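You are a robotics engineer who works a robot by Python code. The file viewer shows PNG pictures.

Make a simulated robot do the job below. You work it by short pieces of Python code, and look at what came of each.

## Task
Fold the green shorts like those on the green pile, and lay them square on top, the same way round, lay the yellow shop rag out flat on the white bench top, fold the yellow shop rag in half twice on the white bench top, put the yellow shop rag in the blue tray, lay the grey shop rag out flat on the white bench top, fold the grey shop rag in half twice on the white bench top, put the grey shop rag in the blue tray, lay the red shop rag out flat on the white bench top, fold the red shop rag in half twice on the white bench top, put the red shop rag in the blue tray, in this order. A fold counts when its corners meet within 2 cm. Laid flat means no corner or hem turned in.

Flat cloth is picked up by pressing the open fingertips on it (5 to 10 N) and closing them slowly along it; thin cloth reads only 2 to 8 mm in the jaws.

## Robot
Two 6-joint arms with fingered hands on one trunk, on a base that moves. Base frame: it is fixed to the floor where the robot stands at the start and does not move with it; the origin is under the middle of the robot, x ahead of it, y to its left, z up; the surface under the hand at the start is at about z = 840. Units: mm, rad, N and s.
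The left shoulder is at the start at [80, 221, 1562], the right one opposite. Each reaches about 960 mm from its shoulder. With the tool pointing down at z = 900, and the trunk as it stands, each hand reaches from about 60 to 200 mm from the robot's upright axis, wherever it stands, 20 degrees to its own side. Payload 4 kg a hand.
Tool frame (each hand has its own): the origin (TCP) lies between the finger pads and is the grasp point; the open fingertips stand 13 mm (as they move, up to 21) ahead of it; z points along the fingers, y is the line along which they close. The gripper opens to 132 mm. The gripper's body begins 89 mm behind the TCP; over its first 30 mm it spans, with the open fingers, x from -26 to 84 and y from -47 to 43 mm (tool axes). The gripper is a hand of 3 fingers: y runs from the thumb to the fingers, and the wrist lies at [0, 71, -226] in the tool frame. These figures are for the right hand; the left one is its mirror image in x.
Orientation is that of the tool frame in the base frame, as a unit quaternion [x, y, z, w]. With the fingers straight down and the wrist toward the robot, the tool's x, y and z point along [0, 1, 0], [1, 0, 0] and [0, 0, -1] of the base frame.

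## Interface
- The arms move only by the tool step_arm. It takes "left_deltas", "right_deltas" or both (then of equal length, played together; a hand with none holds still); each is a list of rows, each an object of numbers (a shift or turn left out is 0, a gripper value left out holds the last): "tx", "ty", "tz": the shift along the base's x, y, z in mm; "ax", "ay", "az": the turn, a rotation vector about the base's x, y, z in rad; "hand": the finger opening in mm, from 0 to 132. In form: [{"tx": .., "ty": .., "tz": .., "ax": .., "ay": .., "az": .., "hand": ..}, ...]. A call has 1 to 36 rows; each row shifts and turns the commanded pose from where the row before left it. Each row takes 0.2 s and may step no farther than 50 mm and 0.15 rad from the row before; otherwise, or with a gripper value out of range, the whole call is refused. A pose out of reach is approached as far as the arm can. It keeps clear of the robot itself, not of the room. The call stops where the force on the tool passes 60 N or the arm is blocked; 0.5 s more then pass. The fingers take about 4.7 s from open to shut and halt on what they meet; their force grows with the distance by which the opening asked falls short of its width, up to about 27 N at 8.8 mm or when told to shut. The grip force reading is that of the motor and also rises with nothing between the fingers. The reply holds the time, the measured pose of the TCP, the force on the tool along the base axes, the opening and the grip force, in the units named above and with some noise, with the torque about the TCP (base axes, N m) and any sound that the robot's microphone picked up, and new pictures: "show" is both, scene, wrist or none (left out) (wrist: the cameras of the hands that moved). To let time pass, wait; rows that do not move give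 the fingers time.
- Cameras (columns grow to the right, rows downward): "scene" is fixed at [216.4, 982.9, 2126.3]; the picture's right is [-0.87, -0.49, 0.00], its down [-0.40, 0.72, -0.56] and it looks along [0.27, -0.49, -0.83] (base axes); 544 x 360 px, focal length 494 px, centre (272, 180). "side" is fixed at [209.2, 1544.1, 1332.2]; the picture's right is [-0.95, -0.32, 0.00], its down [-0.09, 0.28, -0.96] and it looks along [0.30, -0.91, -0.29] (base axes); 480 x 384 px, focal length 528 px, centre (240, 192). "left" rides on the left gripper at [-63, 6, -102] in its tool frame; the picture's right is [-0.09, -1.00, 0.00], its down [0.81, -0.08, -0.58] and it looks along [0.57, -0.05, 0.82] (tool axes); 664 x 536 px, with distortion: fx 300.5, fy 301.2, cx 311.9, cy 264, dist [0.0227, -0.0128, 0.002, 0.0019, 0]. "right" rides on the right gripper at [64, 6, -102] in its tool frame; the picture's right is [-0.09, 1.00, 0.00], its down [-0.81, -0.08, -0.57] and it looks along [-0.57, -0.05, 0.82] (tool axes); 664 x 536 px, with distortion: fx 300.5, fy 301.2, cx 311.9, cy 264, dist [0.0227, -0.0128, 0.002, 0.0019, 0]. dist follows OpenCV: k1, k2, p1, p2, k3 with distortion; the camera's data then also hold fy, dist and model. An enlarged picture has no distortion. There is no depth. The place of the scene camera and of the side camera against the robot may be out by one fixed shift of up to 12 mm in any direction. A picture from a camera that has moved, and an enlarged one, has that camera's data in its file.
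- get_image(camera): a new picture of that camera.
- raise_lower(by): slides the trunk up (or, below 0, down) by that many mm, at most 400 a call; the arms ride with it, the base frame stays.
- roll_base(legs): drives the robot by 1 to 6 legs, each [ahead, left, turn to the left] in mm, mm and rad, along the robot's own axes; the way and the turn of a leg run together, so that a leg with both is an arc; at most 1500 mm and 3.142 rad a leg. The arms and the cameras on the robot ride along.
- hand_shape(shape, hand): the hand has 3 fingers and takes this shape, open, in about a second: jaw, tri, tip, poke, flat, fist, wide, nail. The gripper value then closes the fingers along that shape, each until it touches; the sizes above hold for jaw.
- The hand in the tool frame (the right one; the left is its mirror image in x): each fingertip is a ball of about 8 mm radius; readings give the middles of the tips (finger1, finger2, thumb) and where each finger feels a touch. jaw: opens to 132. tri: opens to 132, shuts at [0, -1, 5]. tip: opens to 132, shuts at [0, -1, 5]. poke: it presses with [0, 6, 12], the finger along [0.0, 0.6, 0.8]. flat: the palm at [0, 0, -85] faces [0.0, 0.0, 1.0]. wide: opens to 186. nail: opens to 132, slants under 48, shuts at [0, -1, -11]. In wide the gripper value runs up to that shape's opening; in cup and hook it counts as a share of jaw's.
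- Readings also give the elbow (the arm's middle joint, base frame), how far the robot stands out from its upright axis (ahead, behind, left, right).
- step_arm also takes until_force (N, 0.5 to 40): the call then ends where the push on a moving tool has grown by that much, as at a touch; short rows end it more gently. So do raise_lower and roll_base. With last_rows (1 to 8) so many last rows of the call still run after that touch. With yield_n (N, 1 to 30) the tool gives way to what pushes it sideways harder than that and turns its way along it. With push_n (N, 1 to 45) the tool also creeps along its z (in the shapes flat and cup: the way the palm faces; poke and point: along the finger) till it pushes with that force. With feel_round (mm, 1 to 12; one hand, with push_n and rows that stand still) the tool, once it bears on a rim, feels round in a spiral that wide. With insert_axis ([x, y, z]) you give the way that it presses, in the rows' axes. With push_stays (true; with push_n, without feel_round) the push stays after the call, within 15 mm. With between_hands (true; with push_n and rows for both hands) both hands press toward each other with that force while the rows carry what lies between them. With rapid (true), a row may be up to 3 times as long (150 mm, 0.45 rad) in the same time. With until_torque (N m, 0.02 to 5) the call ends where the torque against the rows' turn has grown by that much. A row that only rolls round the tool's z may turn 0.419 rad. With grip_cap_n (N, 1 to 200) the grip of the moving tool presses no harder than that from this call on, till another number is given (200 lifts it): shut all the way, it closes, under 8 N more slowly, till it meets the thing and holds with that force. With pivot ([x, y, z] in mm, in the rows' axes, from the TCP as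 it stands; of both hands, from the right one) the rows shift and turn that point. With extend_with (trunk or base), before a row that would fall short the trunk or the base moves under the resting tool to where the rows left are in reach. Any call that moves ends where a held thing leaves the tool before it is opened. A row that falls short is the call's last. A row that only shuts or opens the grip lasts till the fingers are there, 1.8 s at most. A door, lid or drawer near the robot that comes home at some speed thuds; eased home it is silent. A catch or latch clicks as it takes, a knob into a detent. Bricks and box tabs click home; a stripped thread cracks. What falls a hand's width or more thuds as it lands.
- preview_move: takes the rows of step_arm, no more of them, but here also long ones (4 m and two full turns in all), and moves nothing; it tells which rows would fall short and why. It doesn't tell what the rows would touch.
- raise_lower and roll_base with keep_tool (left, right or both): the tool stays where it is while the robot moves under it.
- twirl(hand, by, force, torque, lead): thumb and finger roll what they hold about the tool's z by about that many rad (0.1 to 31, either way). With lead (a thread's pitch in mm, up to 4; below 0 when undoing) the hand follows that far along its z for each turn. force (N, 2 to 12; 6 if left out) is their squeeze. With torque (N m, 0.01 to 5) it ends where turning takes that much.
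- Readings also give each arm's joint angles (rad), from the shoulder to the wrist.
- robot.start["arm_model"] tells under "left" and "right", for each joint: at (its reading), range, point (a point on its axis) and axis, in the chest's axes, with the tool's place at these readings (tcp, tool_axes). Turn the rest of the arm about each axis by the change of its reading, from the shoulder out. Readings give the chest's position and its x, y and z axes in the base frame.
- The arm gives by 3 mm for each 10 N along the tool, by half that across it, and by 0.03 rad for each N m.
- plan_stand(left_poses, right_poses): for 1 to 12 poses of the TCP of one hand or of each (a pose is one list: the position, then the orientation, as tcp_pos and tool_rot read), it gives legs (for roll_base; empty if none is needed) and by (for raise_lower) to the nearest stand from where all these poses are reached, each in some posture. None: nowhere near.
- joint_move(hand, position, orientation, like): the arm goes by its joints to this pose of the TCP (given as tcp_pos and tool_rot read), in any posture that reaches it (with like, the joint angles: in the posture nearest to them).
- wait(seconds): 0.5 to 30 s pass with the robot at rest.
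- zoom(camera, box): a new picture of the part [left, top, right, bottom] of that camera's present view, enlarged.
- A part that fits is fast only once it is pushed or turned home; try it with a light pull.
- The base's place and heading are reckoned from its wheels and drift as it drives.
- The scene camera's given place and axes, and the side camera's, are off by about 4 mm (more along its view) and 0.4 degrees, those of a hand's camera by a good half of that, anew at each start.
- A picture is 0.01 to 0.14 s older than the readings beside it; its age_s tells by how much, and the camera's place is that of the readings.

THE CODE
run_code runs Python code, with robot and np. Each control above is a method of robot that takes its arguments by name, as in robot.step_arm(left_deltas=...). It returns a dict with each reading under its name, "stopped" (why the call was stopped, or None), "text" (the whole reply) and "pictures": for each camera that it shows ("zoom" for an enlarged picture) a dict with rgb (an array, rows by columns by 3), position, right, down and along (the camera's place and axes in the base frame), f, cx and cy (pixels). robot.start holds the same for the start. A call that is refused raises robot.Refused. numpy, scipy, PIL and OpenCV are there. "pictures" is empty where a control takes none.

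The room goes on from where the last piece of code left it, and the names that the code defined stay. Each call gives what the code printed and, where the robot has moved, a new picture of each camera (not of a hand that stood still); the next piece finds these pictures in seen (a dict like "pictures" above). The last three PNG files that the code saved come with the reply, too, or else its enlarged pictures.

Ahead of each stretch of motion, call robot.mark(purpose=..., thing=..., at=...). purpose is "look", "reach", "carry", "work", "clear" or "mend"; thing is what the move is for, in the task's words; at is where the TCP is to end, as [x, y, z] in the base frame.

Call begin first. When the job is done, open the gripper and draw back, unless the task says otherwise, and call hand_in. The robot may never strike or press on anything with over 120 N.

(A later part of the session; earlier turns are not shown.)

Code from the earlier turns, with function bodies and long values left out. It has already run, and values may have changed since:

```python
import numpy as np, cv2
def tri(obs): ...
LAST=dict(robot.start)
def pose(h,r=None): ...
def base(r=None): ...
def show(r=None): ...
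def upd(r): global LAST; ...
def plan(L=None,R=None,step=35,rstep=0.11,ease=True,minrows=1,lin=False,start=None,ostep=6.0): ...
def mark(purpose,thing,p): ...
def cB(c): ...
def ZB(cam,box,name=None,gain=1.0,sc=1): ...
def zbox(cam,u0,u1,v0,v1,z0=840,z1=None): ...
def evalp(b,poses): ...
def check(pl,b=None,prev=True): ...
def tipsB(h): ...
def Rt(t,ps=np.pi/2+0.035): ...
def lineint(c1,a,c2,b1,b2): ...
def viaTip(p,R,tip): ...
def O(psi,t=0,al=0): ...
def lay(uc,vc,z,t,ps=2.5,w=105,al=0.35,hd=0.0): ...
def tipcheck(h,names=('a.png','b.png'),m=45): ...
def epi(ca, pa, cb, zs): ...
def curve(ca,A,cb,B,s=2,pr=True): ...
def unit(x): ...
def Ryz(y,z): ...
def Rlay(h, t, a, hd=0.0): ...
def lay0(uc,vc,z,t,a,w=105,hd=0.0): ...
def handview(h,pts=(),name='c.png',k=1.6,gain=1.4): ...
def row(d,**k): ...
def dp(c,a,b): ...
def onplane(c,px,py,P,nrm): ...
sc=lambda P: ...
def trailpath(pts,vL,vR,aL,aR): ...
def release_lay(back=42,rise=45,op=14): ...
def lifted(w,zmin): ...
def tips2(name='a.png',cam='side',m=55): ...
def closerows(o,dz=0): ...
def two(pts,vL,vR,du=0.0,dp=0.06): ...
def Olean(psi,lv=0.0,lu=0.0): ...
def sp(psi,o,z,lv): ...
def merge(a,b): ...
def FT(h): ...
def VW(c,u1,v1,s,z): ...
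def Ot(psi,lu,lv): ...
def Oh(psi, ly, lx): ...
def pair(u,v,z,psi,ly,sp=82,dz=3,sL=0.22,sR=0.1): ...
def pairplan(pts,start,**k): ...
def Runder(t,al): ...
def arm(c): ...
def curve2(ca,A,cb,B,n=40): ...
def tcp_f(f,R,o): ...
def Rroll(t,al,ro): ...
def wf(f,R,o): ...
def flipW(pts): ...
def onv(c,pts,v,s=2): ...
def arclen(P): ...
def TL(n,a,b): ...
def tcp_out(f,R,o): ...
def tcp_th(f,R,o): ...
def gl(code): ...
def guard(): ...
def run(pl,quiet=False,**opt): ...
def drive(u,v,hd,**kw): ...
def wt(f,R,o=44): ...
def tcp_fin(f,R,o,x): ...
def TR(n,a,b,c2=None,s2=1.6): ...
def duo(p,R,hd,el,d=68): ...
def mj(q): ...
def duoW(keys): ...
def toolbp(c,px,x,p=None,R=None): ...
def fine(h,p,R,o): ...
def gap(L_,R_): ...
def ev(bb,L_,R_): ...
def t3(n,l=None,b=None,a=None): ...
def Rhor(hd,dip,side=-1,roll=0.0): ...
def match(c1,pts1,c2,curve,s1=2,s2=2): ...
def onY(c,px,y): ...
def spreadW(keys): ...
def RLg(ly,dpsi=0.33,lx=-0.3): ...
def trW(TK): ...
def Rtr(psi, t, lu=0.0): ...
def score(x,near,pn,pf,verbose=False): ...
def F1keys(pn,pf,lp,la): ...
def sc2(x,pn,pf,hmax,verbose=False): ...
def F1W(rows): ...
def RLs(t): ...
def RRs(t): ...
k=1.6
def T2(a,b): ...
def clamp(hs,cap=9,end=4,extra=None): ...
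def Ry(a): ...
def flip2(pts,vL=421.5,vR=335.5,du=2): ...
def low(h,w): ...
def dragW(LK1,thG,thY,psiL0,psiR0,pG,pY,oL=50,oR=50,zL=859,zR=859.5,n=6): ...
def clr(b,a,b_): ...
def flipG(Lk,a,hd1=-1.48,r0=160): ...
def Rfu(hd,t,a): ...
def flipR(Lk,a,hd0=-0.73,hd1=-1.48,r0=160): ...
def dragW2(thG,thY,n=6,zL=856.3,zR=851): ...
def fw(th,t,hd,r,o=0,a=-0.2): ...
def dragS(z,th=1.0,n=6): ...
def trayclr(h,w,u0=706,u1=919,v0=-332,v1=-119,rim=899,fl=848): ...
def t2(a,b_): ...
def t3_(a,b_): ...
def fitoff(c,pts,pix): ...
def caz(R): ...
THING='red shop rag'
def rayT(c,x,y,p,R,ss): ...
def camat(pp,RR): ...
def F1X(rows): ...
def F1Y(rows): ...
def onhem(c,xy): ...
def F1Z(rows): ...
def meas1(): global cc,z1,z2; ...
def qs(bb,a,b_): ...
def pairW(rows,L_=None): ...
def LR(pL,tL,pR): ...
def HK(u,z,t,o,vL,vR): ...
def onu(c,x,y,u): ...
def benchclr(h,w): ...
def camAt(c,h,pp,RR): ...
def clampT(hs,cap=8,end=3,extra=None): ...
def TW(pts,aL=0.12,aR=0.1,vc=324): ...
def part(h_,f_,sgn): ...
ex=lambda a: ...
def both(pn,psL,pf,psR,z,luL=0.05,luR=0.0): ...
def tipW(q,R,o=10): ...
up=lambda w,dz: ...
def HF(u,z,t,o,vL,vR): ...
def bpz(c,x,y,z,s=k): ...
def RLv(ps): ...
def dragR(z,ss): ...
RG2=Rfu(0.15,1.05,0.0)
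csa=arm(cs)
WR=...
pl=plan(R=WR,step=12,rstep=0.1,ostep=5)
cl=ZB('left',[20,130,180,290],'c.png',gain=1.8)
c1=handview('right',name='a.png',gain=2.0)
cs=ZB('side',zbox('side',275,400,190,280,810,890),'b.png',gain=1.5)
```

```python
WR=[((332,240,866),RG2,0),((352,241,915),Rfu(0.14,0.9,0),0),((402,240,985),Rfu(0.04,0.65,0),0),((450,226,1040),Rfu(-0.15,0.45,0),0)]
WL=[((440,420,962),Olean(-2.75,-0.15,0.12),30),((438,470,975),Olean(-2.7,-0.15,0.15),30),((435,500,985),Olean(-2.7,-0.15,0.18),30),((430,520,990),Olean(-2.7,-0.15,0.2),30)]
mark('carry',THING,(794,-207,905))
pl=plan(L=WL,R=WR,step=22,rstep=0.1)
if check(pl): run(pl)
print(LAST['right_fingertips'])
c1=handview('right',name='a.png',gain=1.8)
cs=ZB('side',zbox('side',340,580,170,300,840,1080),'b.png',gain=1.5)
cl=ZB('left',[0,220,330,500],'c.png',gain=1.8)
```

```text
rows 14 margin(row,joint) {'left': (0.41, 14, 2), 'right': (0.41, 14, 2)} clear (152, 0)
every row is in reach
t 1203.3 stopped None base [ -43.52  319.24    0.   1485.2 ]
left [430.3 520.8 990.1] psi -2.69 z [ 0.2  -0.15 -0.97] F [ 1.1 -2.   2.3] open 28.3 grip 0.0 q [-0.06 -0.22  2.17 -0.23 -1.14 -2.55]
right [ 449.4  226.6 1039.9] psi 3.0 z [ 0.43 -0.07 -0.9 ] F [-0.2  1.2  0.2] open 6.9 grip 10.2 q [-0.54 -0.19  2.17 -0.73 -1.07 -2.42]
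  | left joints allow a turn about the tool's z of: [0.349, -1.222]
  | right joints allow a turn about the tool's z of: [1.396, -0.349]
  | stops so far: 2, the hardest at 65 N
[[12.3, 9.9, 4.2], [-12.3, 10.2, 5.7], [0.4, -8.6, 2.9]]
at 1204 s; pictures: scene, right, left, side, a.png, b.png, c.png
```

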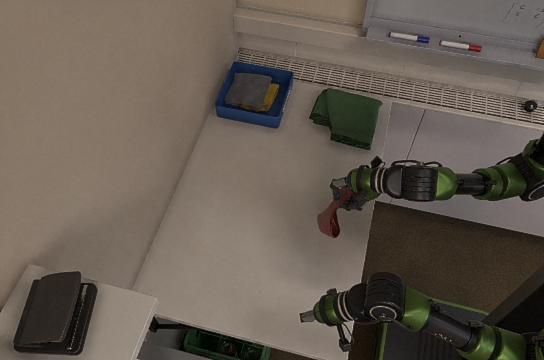

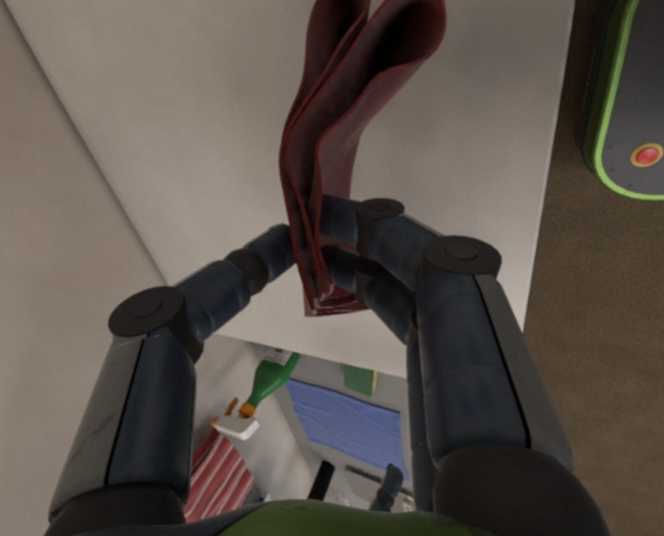

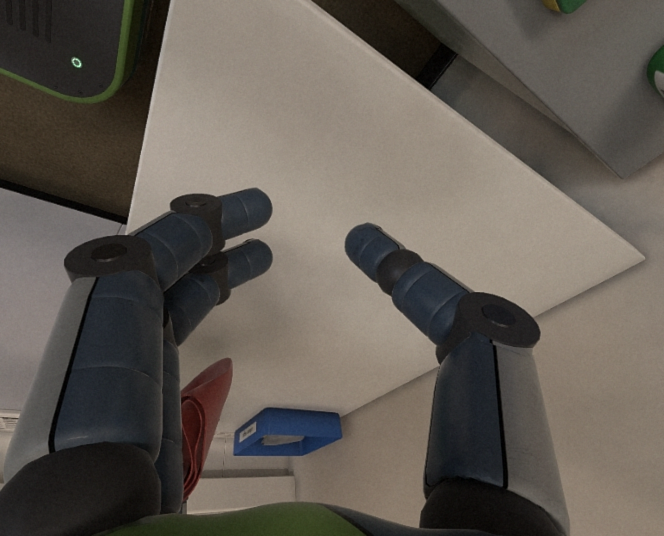

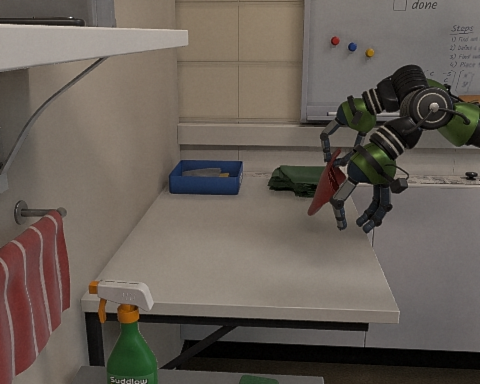

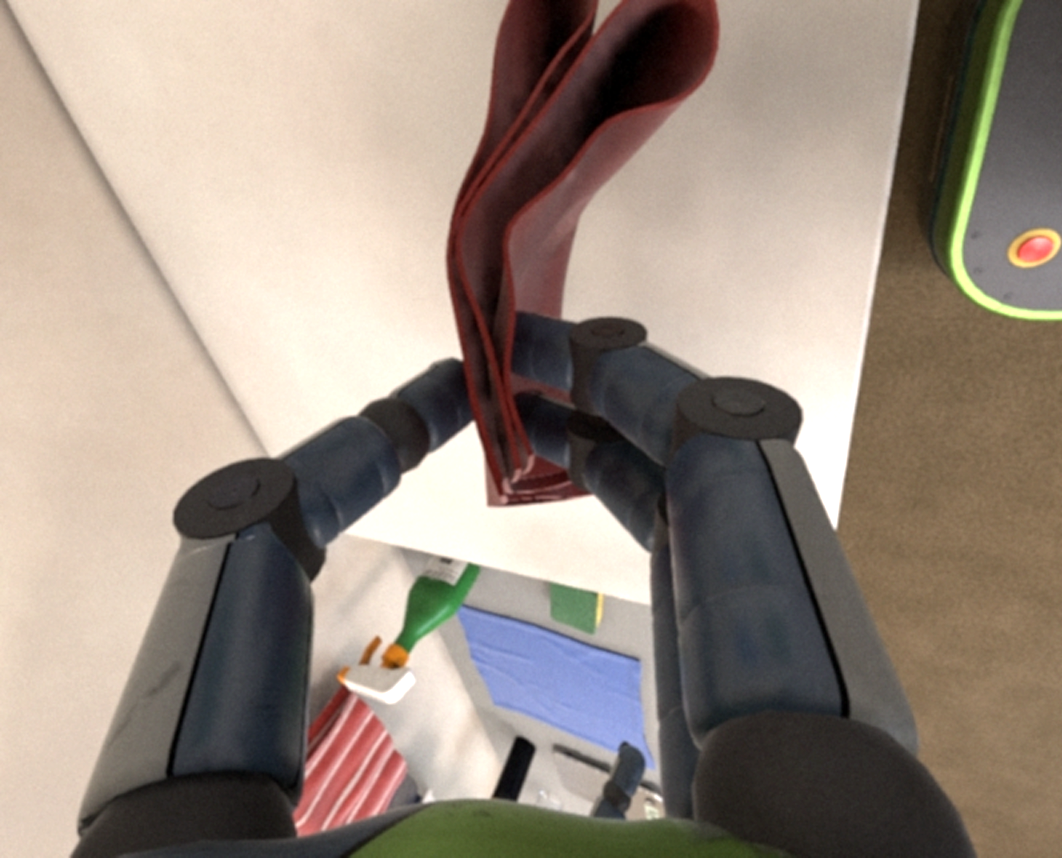

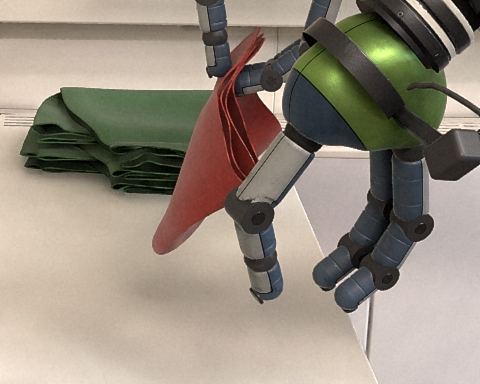

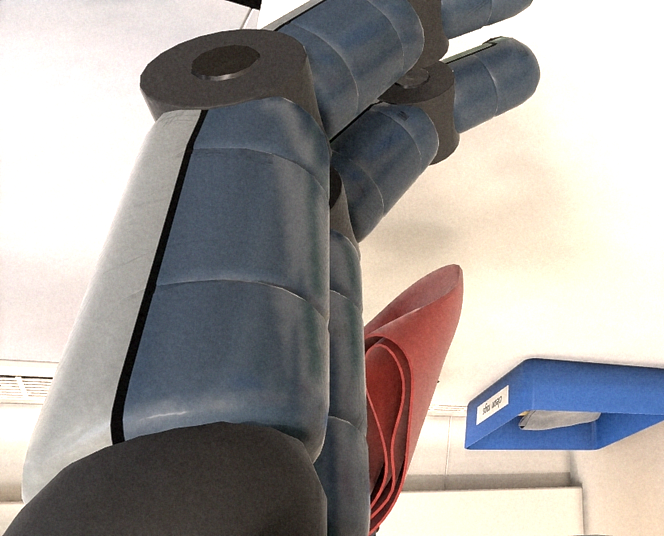

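```python
tail=tri([(arm(cs),158,253),(cl,460,266)]);print('tail',tail,tail[0]-pose('right')[0])
r=upd(robot.raise_lower(by=50))
drive(220,18,0)
show()
c1=handview('right',name='a.png',gain=1.8)
cs=ZB('side',zbox('side',620,950,-350,0,840,1130),'b.png',gain=1.5)
c5=ZB('scene',zbox('scene',620,950,-360,0,840,1100),'c.png',gain=1.8)
```

```text
tail (array([499.1, 218.2, 897.2]), [2.7, 2.7]) [  49.6560986    -8.39378418 -142.7       ]
t 1208.5 stopped None base [ 225.03   14.93   -0.   1535.1 ]
left [ 699.   215.  1040.3] psi -2.69 z [ 0.2  -0.15 -0.97] F [ 0.7 -1.5  2.4] open 28.3 grip 0.1 q [-0.06 -0.22  2.17 -0.23 -1.14 -2.55]
right [ 718.4  -78.9 1090.2] psi 2.99 z [ 0.43 -0.07 -0.9 ] F [0.1 0.7 0.8] open 6.9 grip 9.6 q [-0.54 -0.19  2.17 -0.73 -1.06 -2.42]
  | stops so far: 2, the hardest at 65 N
t 1208.5 stopped None base [ 225.03   14.93   -0.   1535.1 ]
left [ 699.   215.  1040.3] psi -2.69 z [ 0.2  -0.15 -0.97] F [ 0.7 -1.5  2.4] open 28.3 grip 0.1 q [-0.06 -0.22  2.17 -0.23 -1.14 -2.55]
right [ 718.4  -78.9 1090.2] psi 2.99 z [ 0.43 -0.07 -0.9 ] F [0.1 0.7 0.8] open 6.9 grip 9.6 q [-0.54 -0.19  2.17 -0.73 -1.06 -2.42]
  | stops so far: 2, the hardest at 65 N
at 1210 s; pictures: scene, right, left, side, a.png, b.png, c.png
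```

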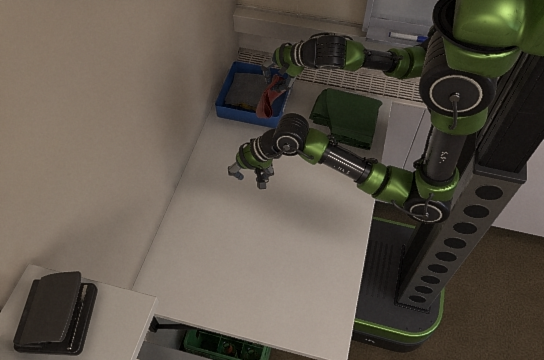

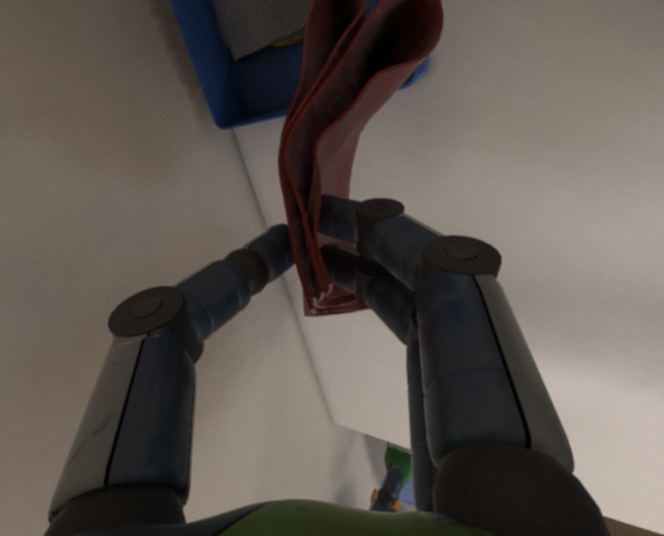

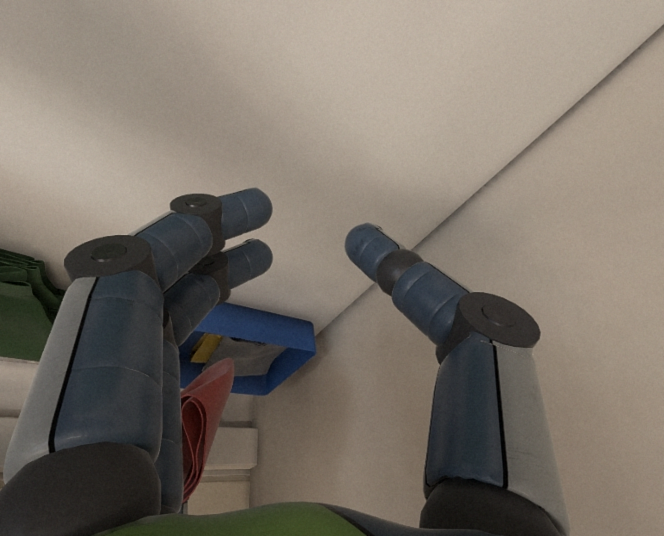

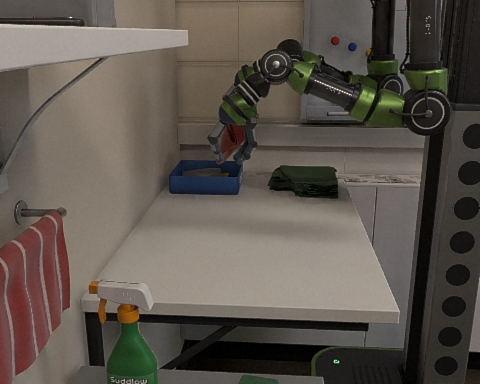

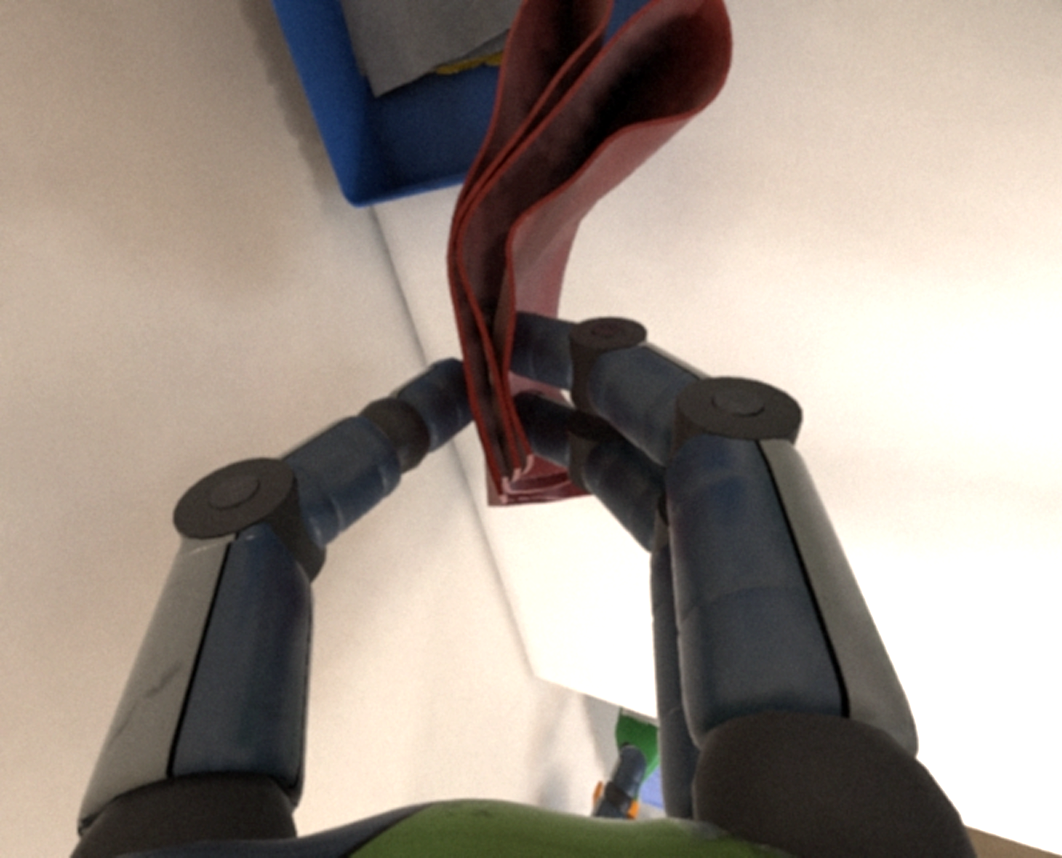

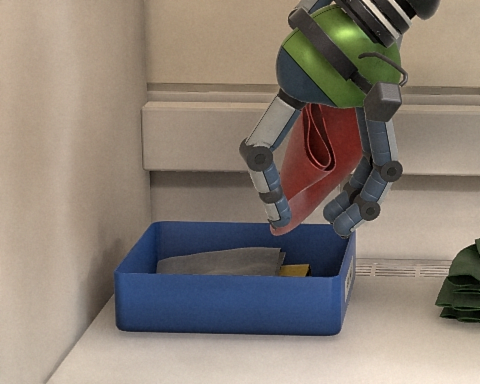

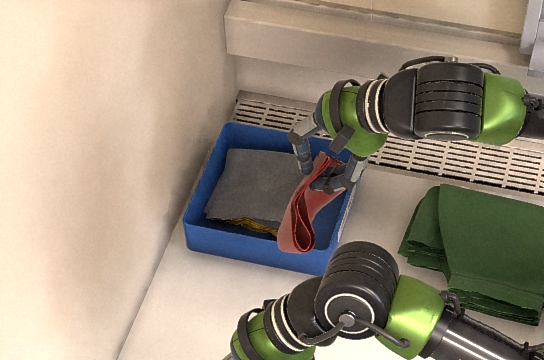

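```python
print('far-left rim corner (right cam)',bpz(c1,358,207,898))
cl=cB(seen['left'])
print('left cam rim corners',bpz(cl,316,351,898,s=1),bpz(cl,268,394,898,s=1),'foot',bpz(cl,313,323,841,s=1),bpz(cl,217,304,841,s=1))
c5a=arm(c5)
print('scene rim',[bpz(c5a,x,y,898,s=1) for x,y in[(183,222),(226,122),(328,256)]])
print('grey corners',[bpz(c5a,x,y,866,s=1) for x,y in[(203,217),(229,149),(298,152)]],bpz(c1,375,97,862))
b=base();Lp=(*pose('left'),30)
hd=-0.76;e=np.array([np.cos(hd),np.sin(hd)]);Tl=np.array([885,-298.])
def layW(d,z,t,h=hd): g=Tl-e*d;return ((g[0],g[1],z),Rfu(h,t,0),0)
WR=[((775,-165,1075),Rfu(-0.45,0.5,0),0),layW(66,1035,0.55,-0.72),layW(62,1006,0.55),layW(68,980,0.57),layW(90,950,0.62),layW(120,920,0.68),layW(150,895,0.72)]
for w in WR: print(np.round(w[0]),ev(b,Lp,w),trayclr('right',w))
```

```text
far-left rim corner (right cam) [ 921.5 -111.5  898. ]
left cam rim corners [ 919.5 -110.4  898. ] [ 927.7 -318.3  898. ] foot [ 922.8 -115.1  841. ] [ 748.3 -123.4  841. ]
scene rim [array([ 917.4, -124.8,  898. ]), array([ 917.1, -337.6,  898. ]), array([ 698.7, -114.3,  898. ])]
grey corners [array([ 903.7, -168.4,  866. ]), array([ 907.2, -313.7,  866. ]), array([ 801.4, -333.8,  866. ])] [ 907.  -171.8  862. ]
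[ 775 -165 1075] L0.41/2 R0.57/2 (99, 210)
[ 837. -253. 1035.] L0.41/2 R0.89/2 (99, 170)
[ 840. -255. 1006.] L0.41/2 R0.99/4 (99, 141)
[ 836. -251.  980.] L0.41/2 R1.02/4 (99, 114)
[ 820. -236.  950.] L0.41/2 R1.00/4 (99, 84)
[ 798. -215.  920.] L0.41/2 R0.93/4 (99, 54)
[ 776. -195.  895.] L0.41/2 R0.85/4 (14, 29)
at 1210 s; pictures: none, as the robot has not moved
```

```python
Tl=np.array([884,-291.])
WR=[((775,-160,1078),Rfu(-0.45,0.5,0),0),layW(64,1028,0.55,-0.74)]
pl=plan(R=WR,step=25,rstep=0.1)
if check(pl): run(pl)
rim=[(706,-119,898),(919,-119,898),(919,-332,898),(706,-332,898)]
c1=handview('right',rim,name='a.png',gain=2.0)
cs=ZB('side',zbox('side',690,950,-340,-110,840,1060),'b.png',gain=1.7)
cl=ZB('left',[140,280,340,480],'c.png',gain=1.8)
c5=cB(seen['scene'])
```

```text
rows 11 margin(row,joint) {'right': (0.41, 0, 2)} clear (171, 0)
every row is in reach
t 1212.9 stopped None base [ 226.43   14.36   -0.   1535.1 ]
left [ 699.6  214.7 1040.1] psi -2.69 z [ 0.2  -0.15 -0.97] F [ 1.1 -2.   3.1] open 28.3 grip 0.0 q [-0.06 -0.22  2.17 -0.23 -1.14 -2.55]
right [ 837.7 -247.2 1027.2] psi 2.4 z [ 0.39 -0.35 -0.85] F [-0.5  1.5  0.7] open 6.9 grip 10.5 q [-0.2   0.07  1.66 -1.08 -1.04 -1.98]
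  | right joints allow a turn about the tool's z of: [1.571, -0.698]
  | stops so far: 2, the hardest at 65 N
at 1214 s; pictures: scene, right, side, a.png, b.png, c.png
```

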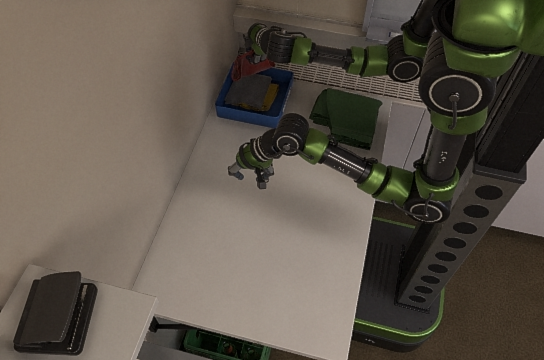

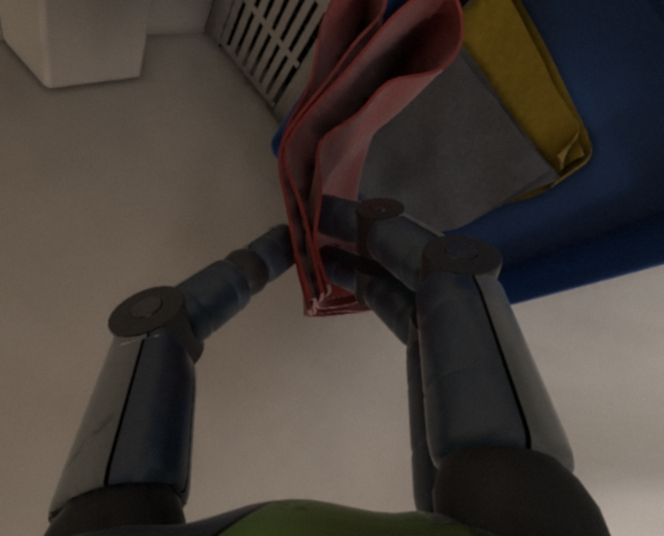

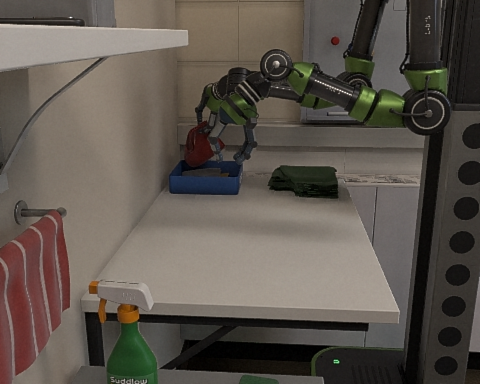

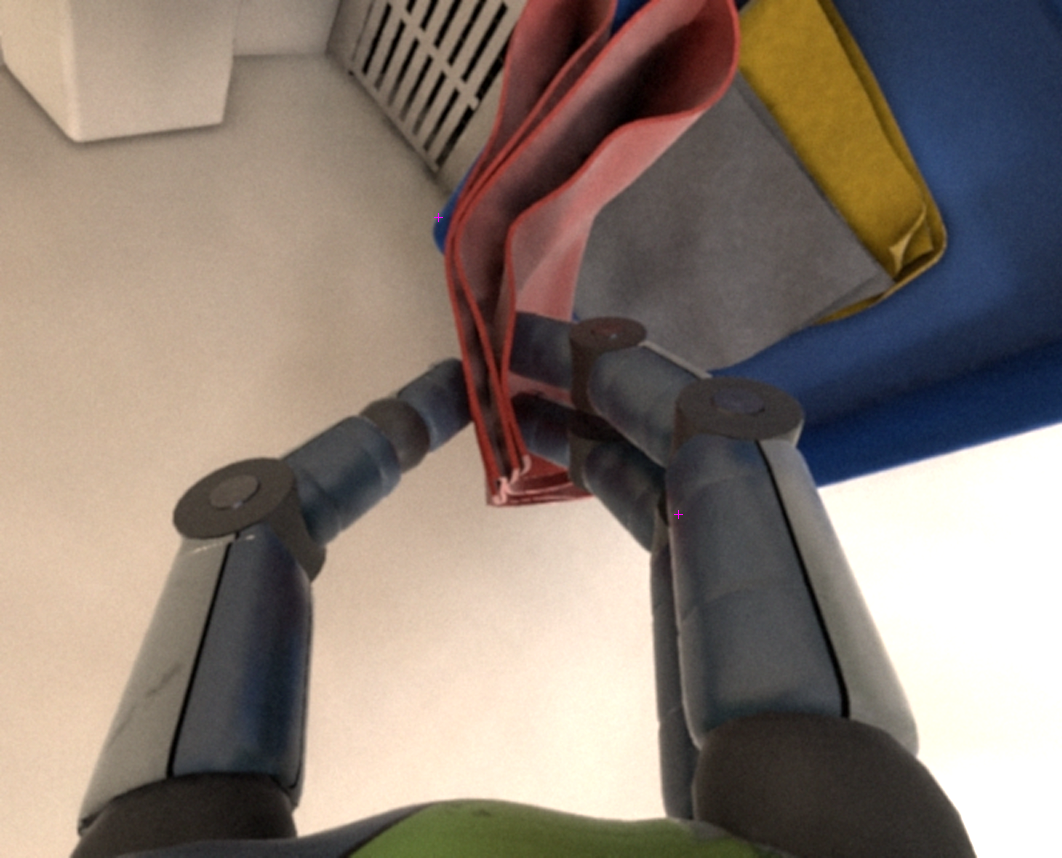

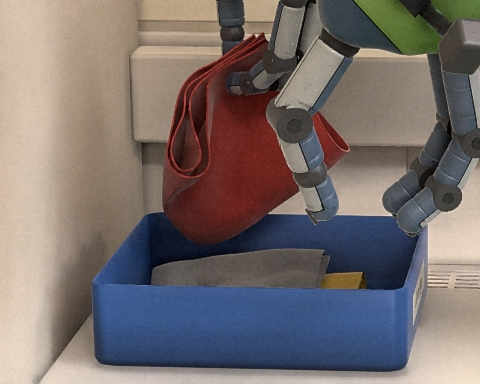

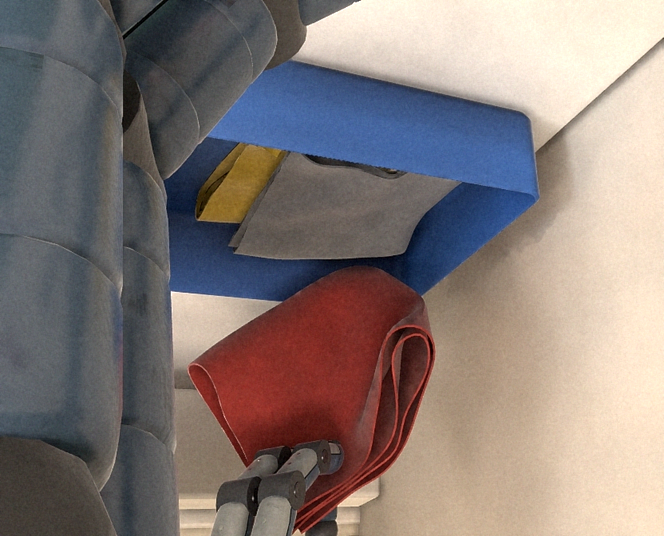

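```python
csa=arm(cs)
print('wingR',tri([(csa,349,149),(cl,189,368)]))
print('wingL',tri([(csa,197,176),(cl,412,325)]))
print('tail',tri([(csa,212,244),(cl,365,266)]),tri([(csa,163,205),(cl,425,298)]))
print('grey far-right',tri([(csa,152,267),(cl,405,252)]),'grey near-right',tri([(csa,325,250),(cl,236,253)]))
print('rim far-right',tri([(csa,148,214),(cl,420,294)]),'rim far-left',tri([(csa,93,283),(cl,537,196)]))
print('yellow corner',bpz(c1,945,245,858),'grey tip',bpz(c1,893,283,868))
c5=ZB('scene',zbox('scene',700,950,-345,-110,840,1040),'c.png',gain=2.0)
z1=ZB('right',[520,105,610,205],'a.png',gain=2.8)
```

```text
wingR (array([ 748.4, -211.7,  979.7]), [2.0, 2.0])
wingL (array([ 845. , -135.5,  974.5]), [1.1, 1.1])
tail (array([ 851.3, -224.8,  905.9]), [3.8, 3.8]) (array([ 877.8, -186. ,  940.7]), [0.2, 0.2])
grey far-right (array([ 904.1, -274.5,  872.4]), [1.7, 1.7]) grey near-right (array([ 773.4, -258.6,  894. ]), [4.3, 4.3])
rim far-right (array([ 896.7, -231.4,  921.8]), [0.9, 0.9]) rim far-left (array([ 912.7, -102.2,  905.2]), [0.3, 0.3])
yellow corner [ 767.7 -177.1  858. ] grey tip [ 785.7 -176.   868. ]
at 1214 s; pictures: c.png, a.png
```

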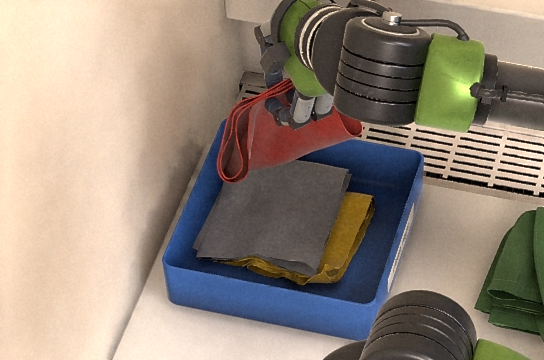

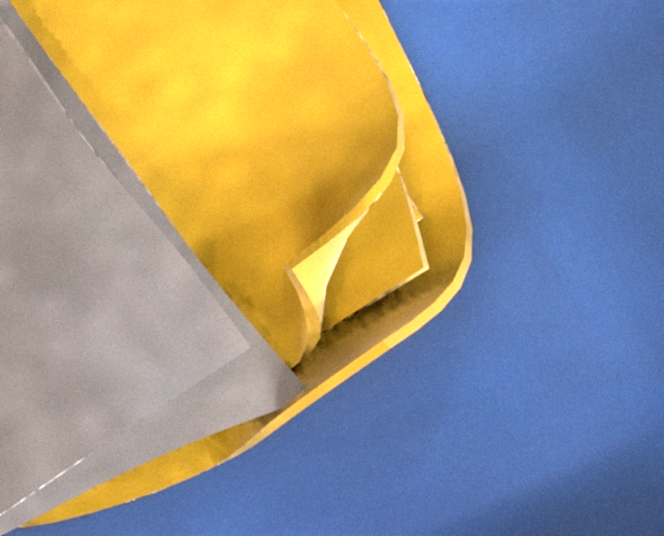

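```python
c5a=arm(c5);pR,RR_=pose('right')
print('wingR',tri([(csa,349,149),(c5a,361,131)]),tri([(cl,189,368),(c5a,361,131)]))
print('wingL',tri([(csa,197,176),(c5a,236,181)]),tri([(cl,412,325),(c5a,236,181)]))
for v_ in(-260,-275,-290,-305):
    a=onv(csa,[(212,244)],v_,s=1)[0];b_=onv(cl,[(365,266)],v_,s=1)[0];print(a.round(0),b_.round(0),np.linalg.norm(a-pR).round(0))
print('grey near-right',tri([(csa,325,250),(c5a,349,170)]),'grey far-left',tri([(c1,375/k,97/k),(c5a,195,255)]) if 0 else '')
print('grey far-right',bpz(c5a,238,155,865,s=1),'far-left',bpz(c5a,195,255,862,s=1))
print('rim',[bpz(c5a,x,y,898,s=1) for x,y in[(163,262),(422,153),(372,307)]])
```

```text
wingR (array([ 755. , -287.8,  961.8]), [0.4, 0.4]) (array([ 760.8, -290.4,  958.8]), [4.7, 4.7])
wingL (array([ 855.3, -190.9,  961.3]), [1.6, 1.6]) (array([ 863.7, -190.1,  958.2]), [6.7, 6.7])
[ 855. -260.  894.] [ 867. -260.  894.] 135.0
[ 857. -275.  890.] [ 873. -275.  888.] 142.0
[ 860. -290.  886.] [ 880. -290.  882.] 149.0
[ 862. -305.  882.] [ 886. -305.  875.] 158.0
grey near-right (array([ 775.9, -315.8,  876.3]), [0.4, 0.4]) grey far-left 
grey far-right [ 899.4 -319.2  865. ] far-left [ 902.  -173.2  862. ]
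rim [array([ 917.3, -125.8,  898. ]), array([ 702.1, -337.3,  898. ]), array([ 701.6, -120.2,  898. ])]
at 1214 s; pictures: none, as the robot has not moved
```

```python
z1=ZB('right',[535,115,605,195],'a.png',gain=2.3)
z2=ZB('scene',zbox('scene',745,815,-215,-155,850,880),'b.png',gain=2.3,sc=2)
z3=ZB('left',[185,305,255,365],'c.png',gain=2.0)
```

```text
at 1214 s; pictures: a.png, b.png, c.png
```

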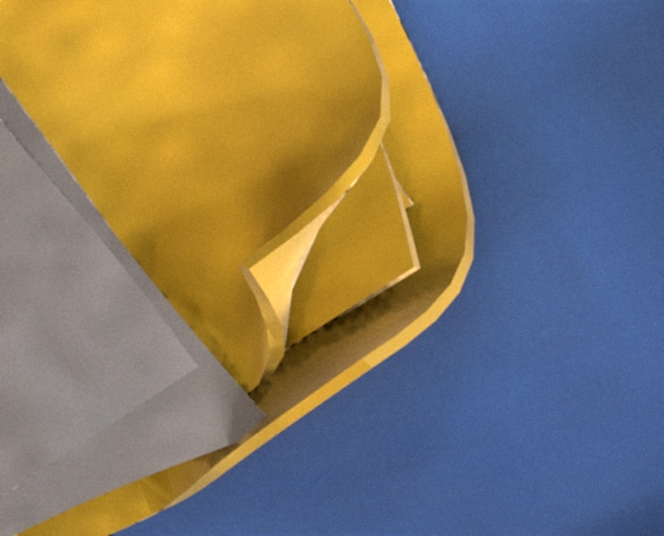

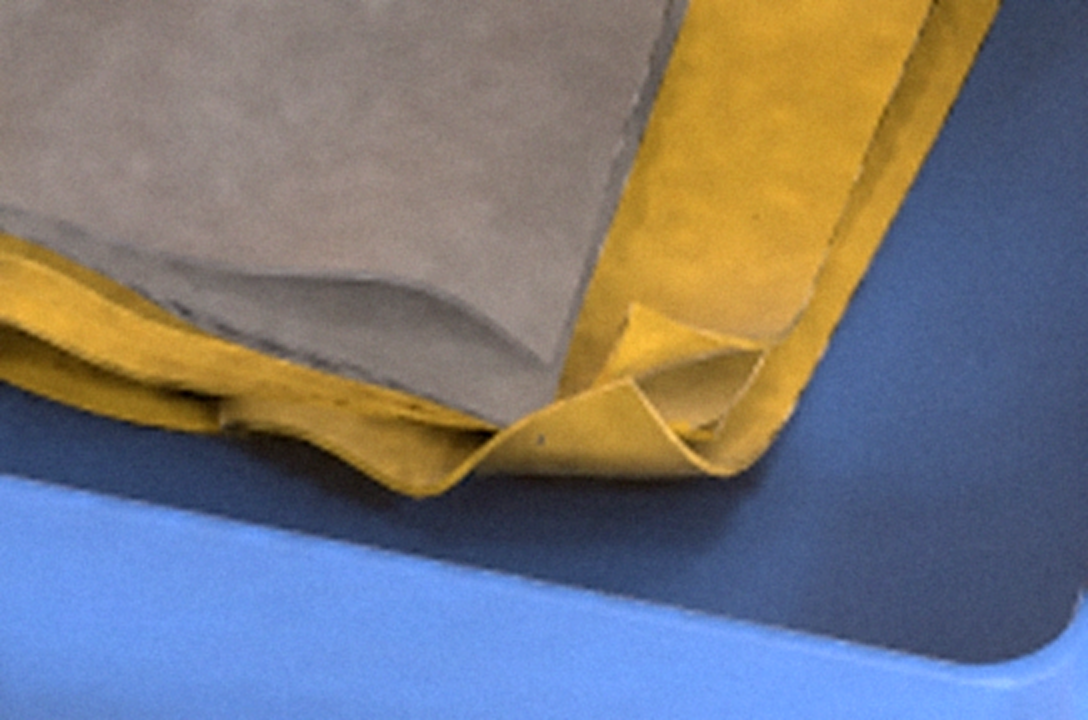

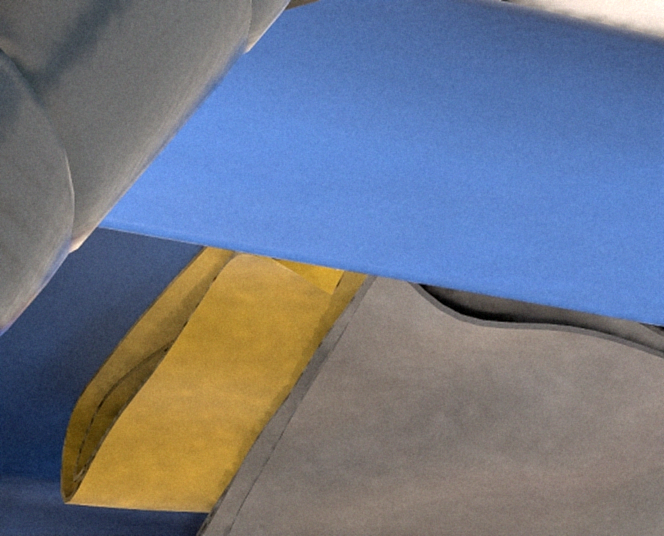

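```python
z2a=arm(z2);print(z2['rgb'].shape,z2['f'])
s_=2
P1=tri([(z1,245,269),(z2a,632/s_,304/s_)]);print('top',P1,tri([(z1,245,269),(z3,331,293)]))
P2=tri([(z1,419,268),(z2a,763/s_,349/s_)]);print('2nd',P2)
P3=tri([(z1,413,205),(z2a,715/s_,430/s_)]);print('3rd',P3)
P4=tri([(z1,372,358),(z2a,632/s_,379/s_)]);print('bottom',P4)
G1=tri([(z1,197,367),(z2a,555/s_,368/s_)]);print('grey top',G1)
Ps=[P1[0],P2[0],P3[0],P4[0]]
print(np.round([[np.linalg.norm(a-b_) for b_ in Ps] for a in Ps],1))
```

```text
(360, 544, 3) 7418.2
top (array([ 774.3, -190. ,  867.4]), [6.1, 6.1]) (array([ 778.8, -188.1,  862.4]), [2.1, 2.1])
2nd (array([ 760.8, -183.8,  870.6]), [9.5, 9.5])
3rd (array([ 763.2, -184.3,  854.9]), [6.1, 6.1])
bottom (array([ 770.5, -177.2,  869.4]), [5.8, 5.8])
grey top (array([ 781.6, -182.4,  863.2]), [6.4, 6.4])
[[ 0.  15.2 17.7 13.5]
 [15.2  0.  15.9 11.8]
 [17.7 15.9  0.  17.7]
 [13.5 11.8 17.7  0. ]]
at 1214 s; pictures: none, as the robot has not moved
```

```python
print('far-right rim corner',bpz(c1,434,238,898))
e=np.array([np.cos(-0.86),np.sin(-0.86)]);Tl=np.array([908,-302.])
def layW(d,z,t,h=-0.8): g=Tl-e*d;return ((g[0],g[1],z),Rfu(h,t,0),0)
WR=[layW(56,1018,0.55),layW(54,1000,0.53),layW(60,978,0.52)]
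for w in WR+[layW(76,952,0.55),layW(102,925,0.62),layW(130,903,0.68),layW(150,893,0.72)]: print(np.round(w[0]),ev(b,Lp,w),trayclr('right',w,709,922,-325,-112),round(fine('right',np.array(w[0]),w[1],0)[0][:,0].max()))
pl=plan(R=WR,step=14,rstep=0.1)
if check(pl): run(pl)
c1=handview('right',name='a.png',gain=2.0)
cs=ZB('side',zbox('side',690,950,-340,-110,840,1010),'b.png',gain=1.7)
c5=ZB('scene',zbox('scene',700,950,-345,-110,840,1000),'c.png',gain=2.0)
```

```text
far-right rim corner [ 930.4 -327.8  898. ]
[ 871. -260. 1018.] L0.41/2 R0.96/4 (99, 153) 883
[ 873. -261. 1000.] L0.41/2 R0.99/4 (99, 135) 885
[ 869. -257.  978.] L0.41/2 R1.00/4 (99, 113) 882
[ 858. -244.  952.] L0.41/2 R1.00/4 (99, 87) 870
[ 841. -225.  925.] L0.41/2 R0.87/4 (99, 59) 850
[ 823. -203.  903.] L0.41/2 R0.71/4 (51, 37) 830
[ 810. -188.  893.] L0.41/2 R0.63/4 (20, 27) 817
rows 8 margin(row,joint) {'right': (0.92, 0, 2)} clear (262, 0)
every row is in reach
t 1215.9 stopped None base [ 226.43   14.36   -0.   1535.1 ]
left [ 699.5  214.8 1040.2] psi -2.69 z [ 0.2  -0.15 -0.97] F [ 1.1 -1.6  1.9] open 28.3 grip 0.1 q [-0.06 -0.22  2.17 -0.23 -1.14 -2.55]
right [ 869.4 -256.8  978.5] psi 2.34 z [ 0.35 -0.36 -0.87] F [-0.3  1.2  0.7] open 6.9 grip 10.4 q [-0.17  0.18  1.4  -1.15 -1.01 -1.81]
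  | right joints allow a turn about the tool's z of: [5.236, -0.698]
  | stops so far: 2, the hardest at 65 N
at 1217 s; pictures: scene, right, side, a.png, b.png, c.png
```

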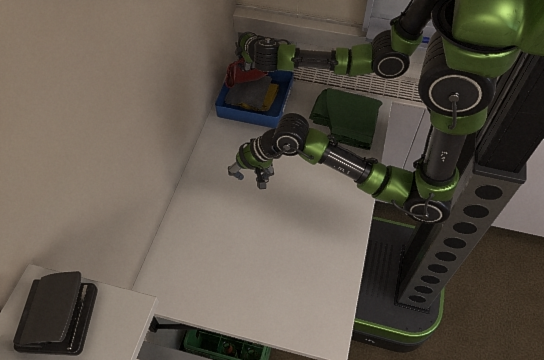

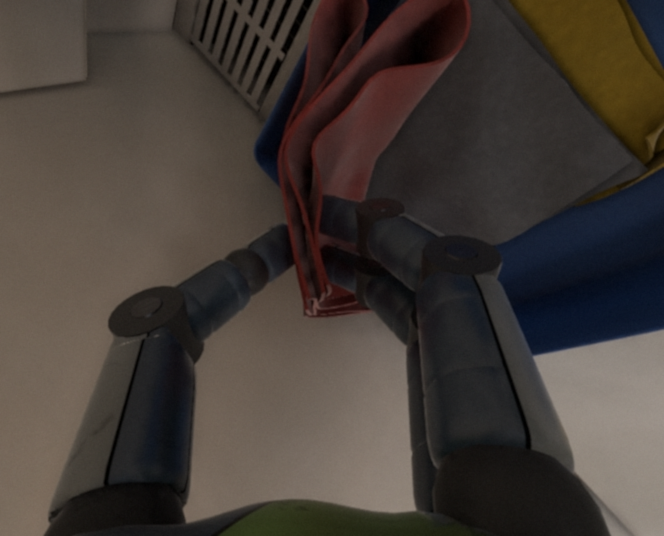

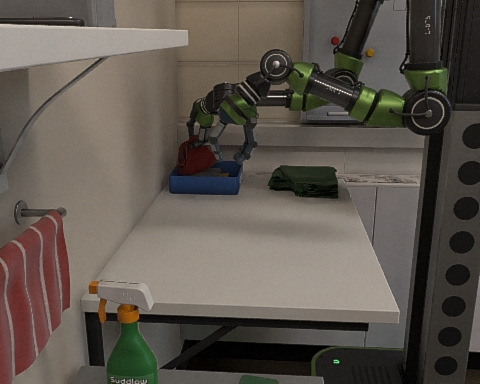

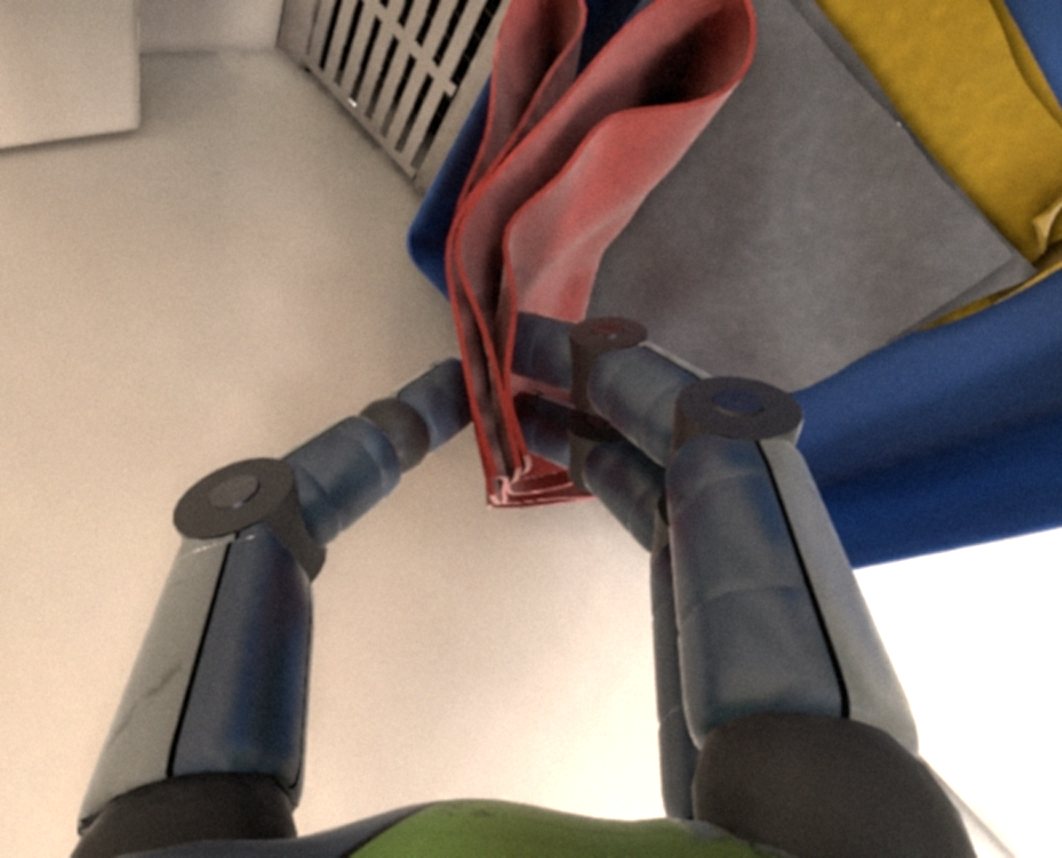

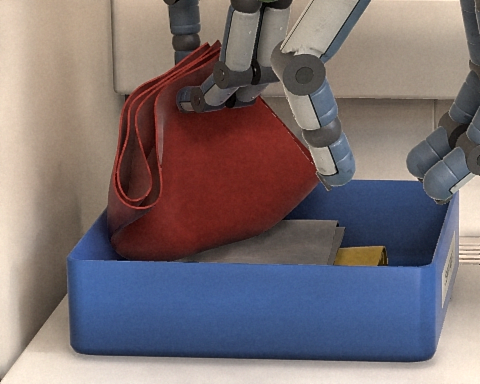

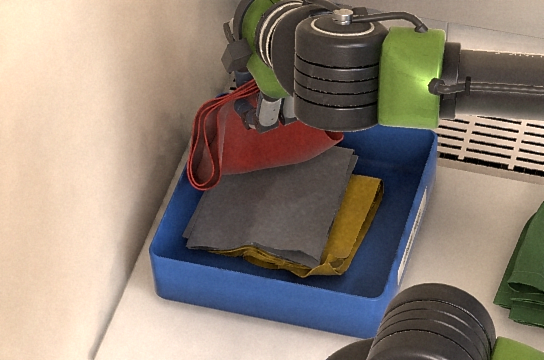

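```python
cl0=ZB('left',[190,300,330,440],'a.png',gain=2.0)
WR=[layW(72,955,0.53),layW(92,932,0.57)]
pl=plan(R=WR,step=11,rstep=0.1)
if check(pl): run(pl)
cl=ZB('left',[190,300,330,440],'a.png',gain=2.0)
cs=ZB('side',zbox('side',690,950,-340,-110,840,1010),'b.png',gain=1.7)
c5=ZB('scene',zbox('scene',700,950,-345,-110,840,960),'c.png',gain=2.0)
```

```text
rows 8 margin(row,joint) {'right': (0.95, 8, 4)} clear (241, 8)
every row is in reach
t 1219.8 stopped None base [ 226.46   14.46   -0.   1535.1 ]
left [ 699.6  214.8 1040.1] psi -2.69 z [ 0.2  -0.15 -0.97] F [ 1.  -1.7  2. ] open 28.3 grip 0.1 q [-0.06 -0.22  2.17 -0.23 -1.14 -2.55]
right [ 847.6 -232.1  931.4] psi 2.34 z [ 0.37 -0.38 -0.85] F [-0.9  1.4  0.8] open 6.9 grip 9.5 q [-0.24  0.16  1.27 -1.29 -1.03 -1.6 ]
  | right joints allow a turn about the tool's z of: [5.061, -0.873]
  | stops so far: 2, the hardest at 65 N
at 1220 s; pictures: scene, right, side, a.png, b.png, c.png
```

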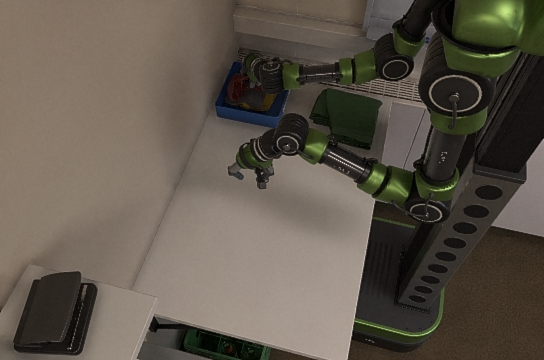

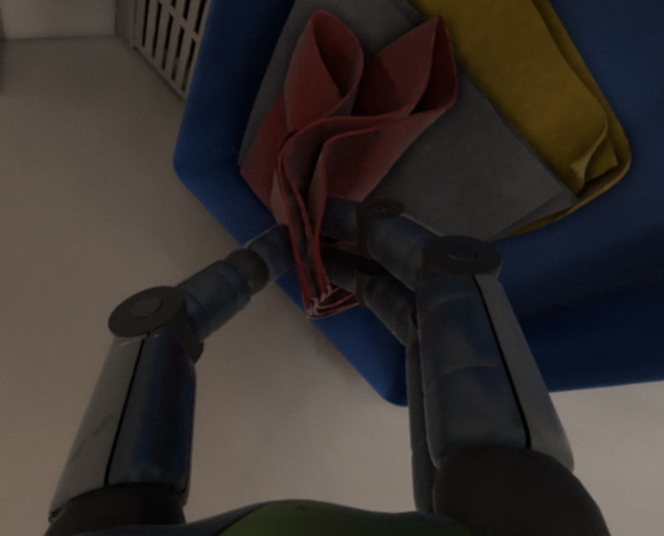

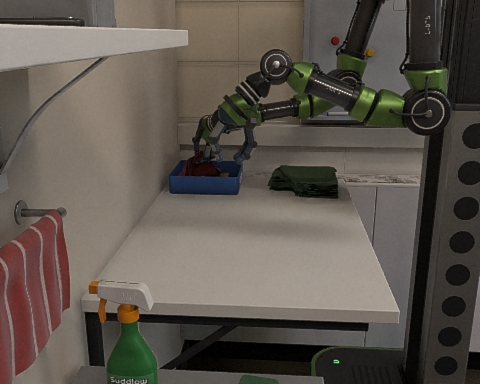

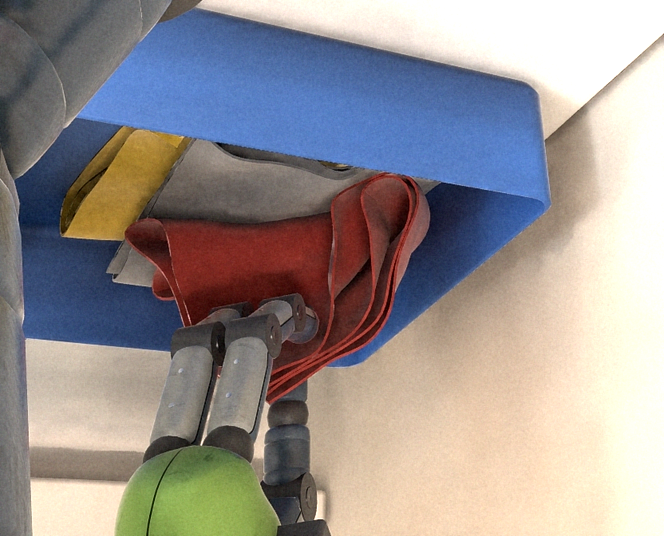

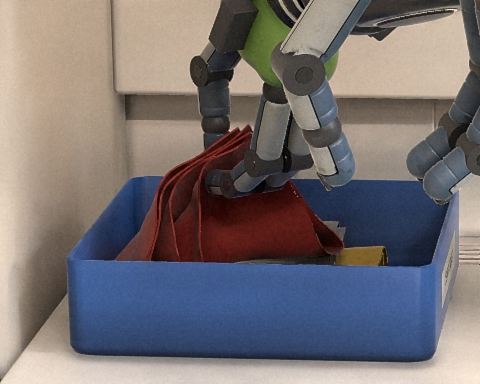

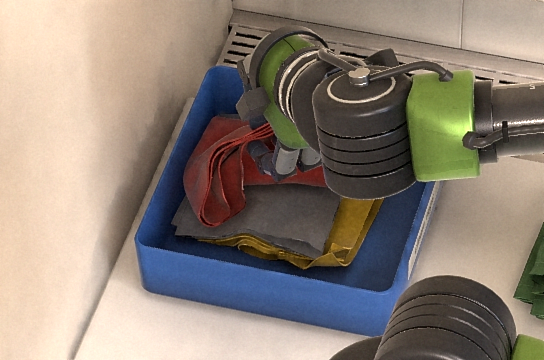

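```python
c1=handview('right',name='a.png',gain=2.3)
c6=ZB('scene',zbox('scene',770,930,-330,-160,860,920),'b.png',gain=2.4,sc=2)
z1=ZB('right',[220,0,480,230],'c.png',gain=2.8)
c6a=arm(c6)
print('left wing tip',tri([(cl,385,175),(arm(c5),209,225)]))
print('right lower',tri([(cl,126,231),(z1,560,45)]),tri([(cl,160,222),(z1,590,250)]))
print('right upper',tri([(cl,155,295),(z1,255,30)]))
```

```text
left wing tip (array([ 879.3, -193. ,  856.1]), [1.4, 1.4])
right lower (array([ 778.6, -260.6,  870.6]), [1.3, 1.3]) (array([ 789.2, -234.4,  876.7]), [3.4, 3.4])
right upper (array([ 806. , -298.8,  883.8]), [1.0, 1.0])
at 1220 s; pictures: a.png, b.png, c.png
```

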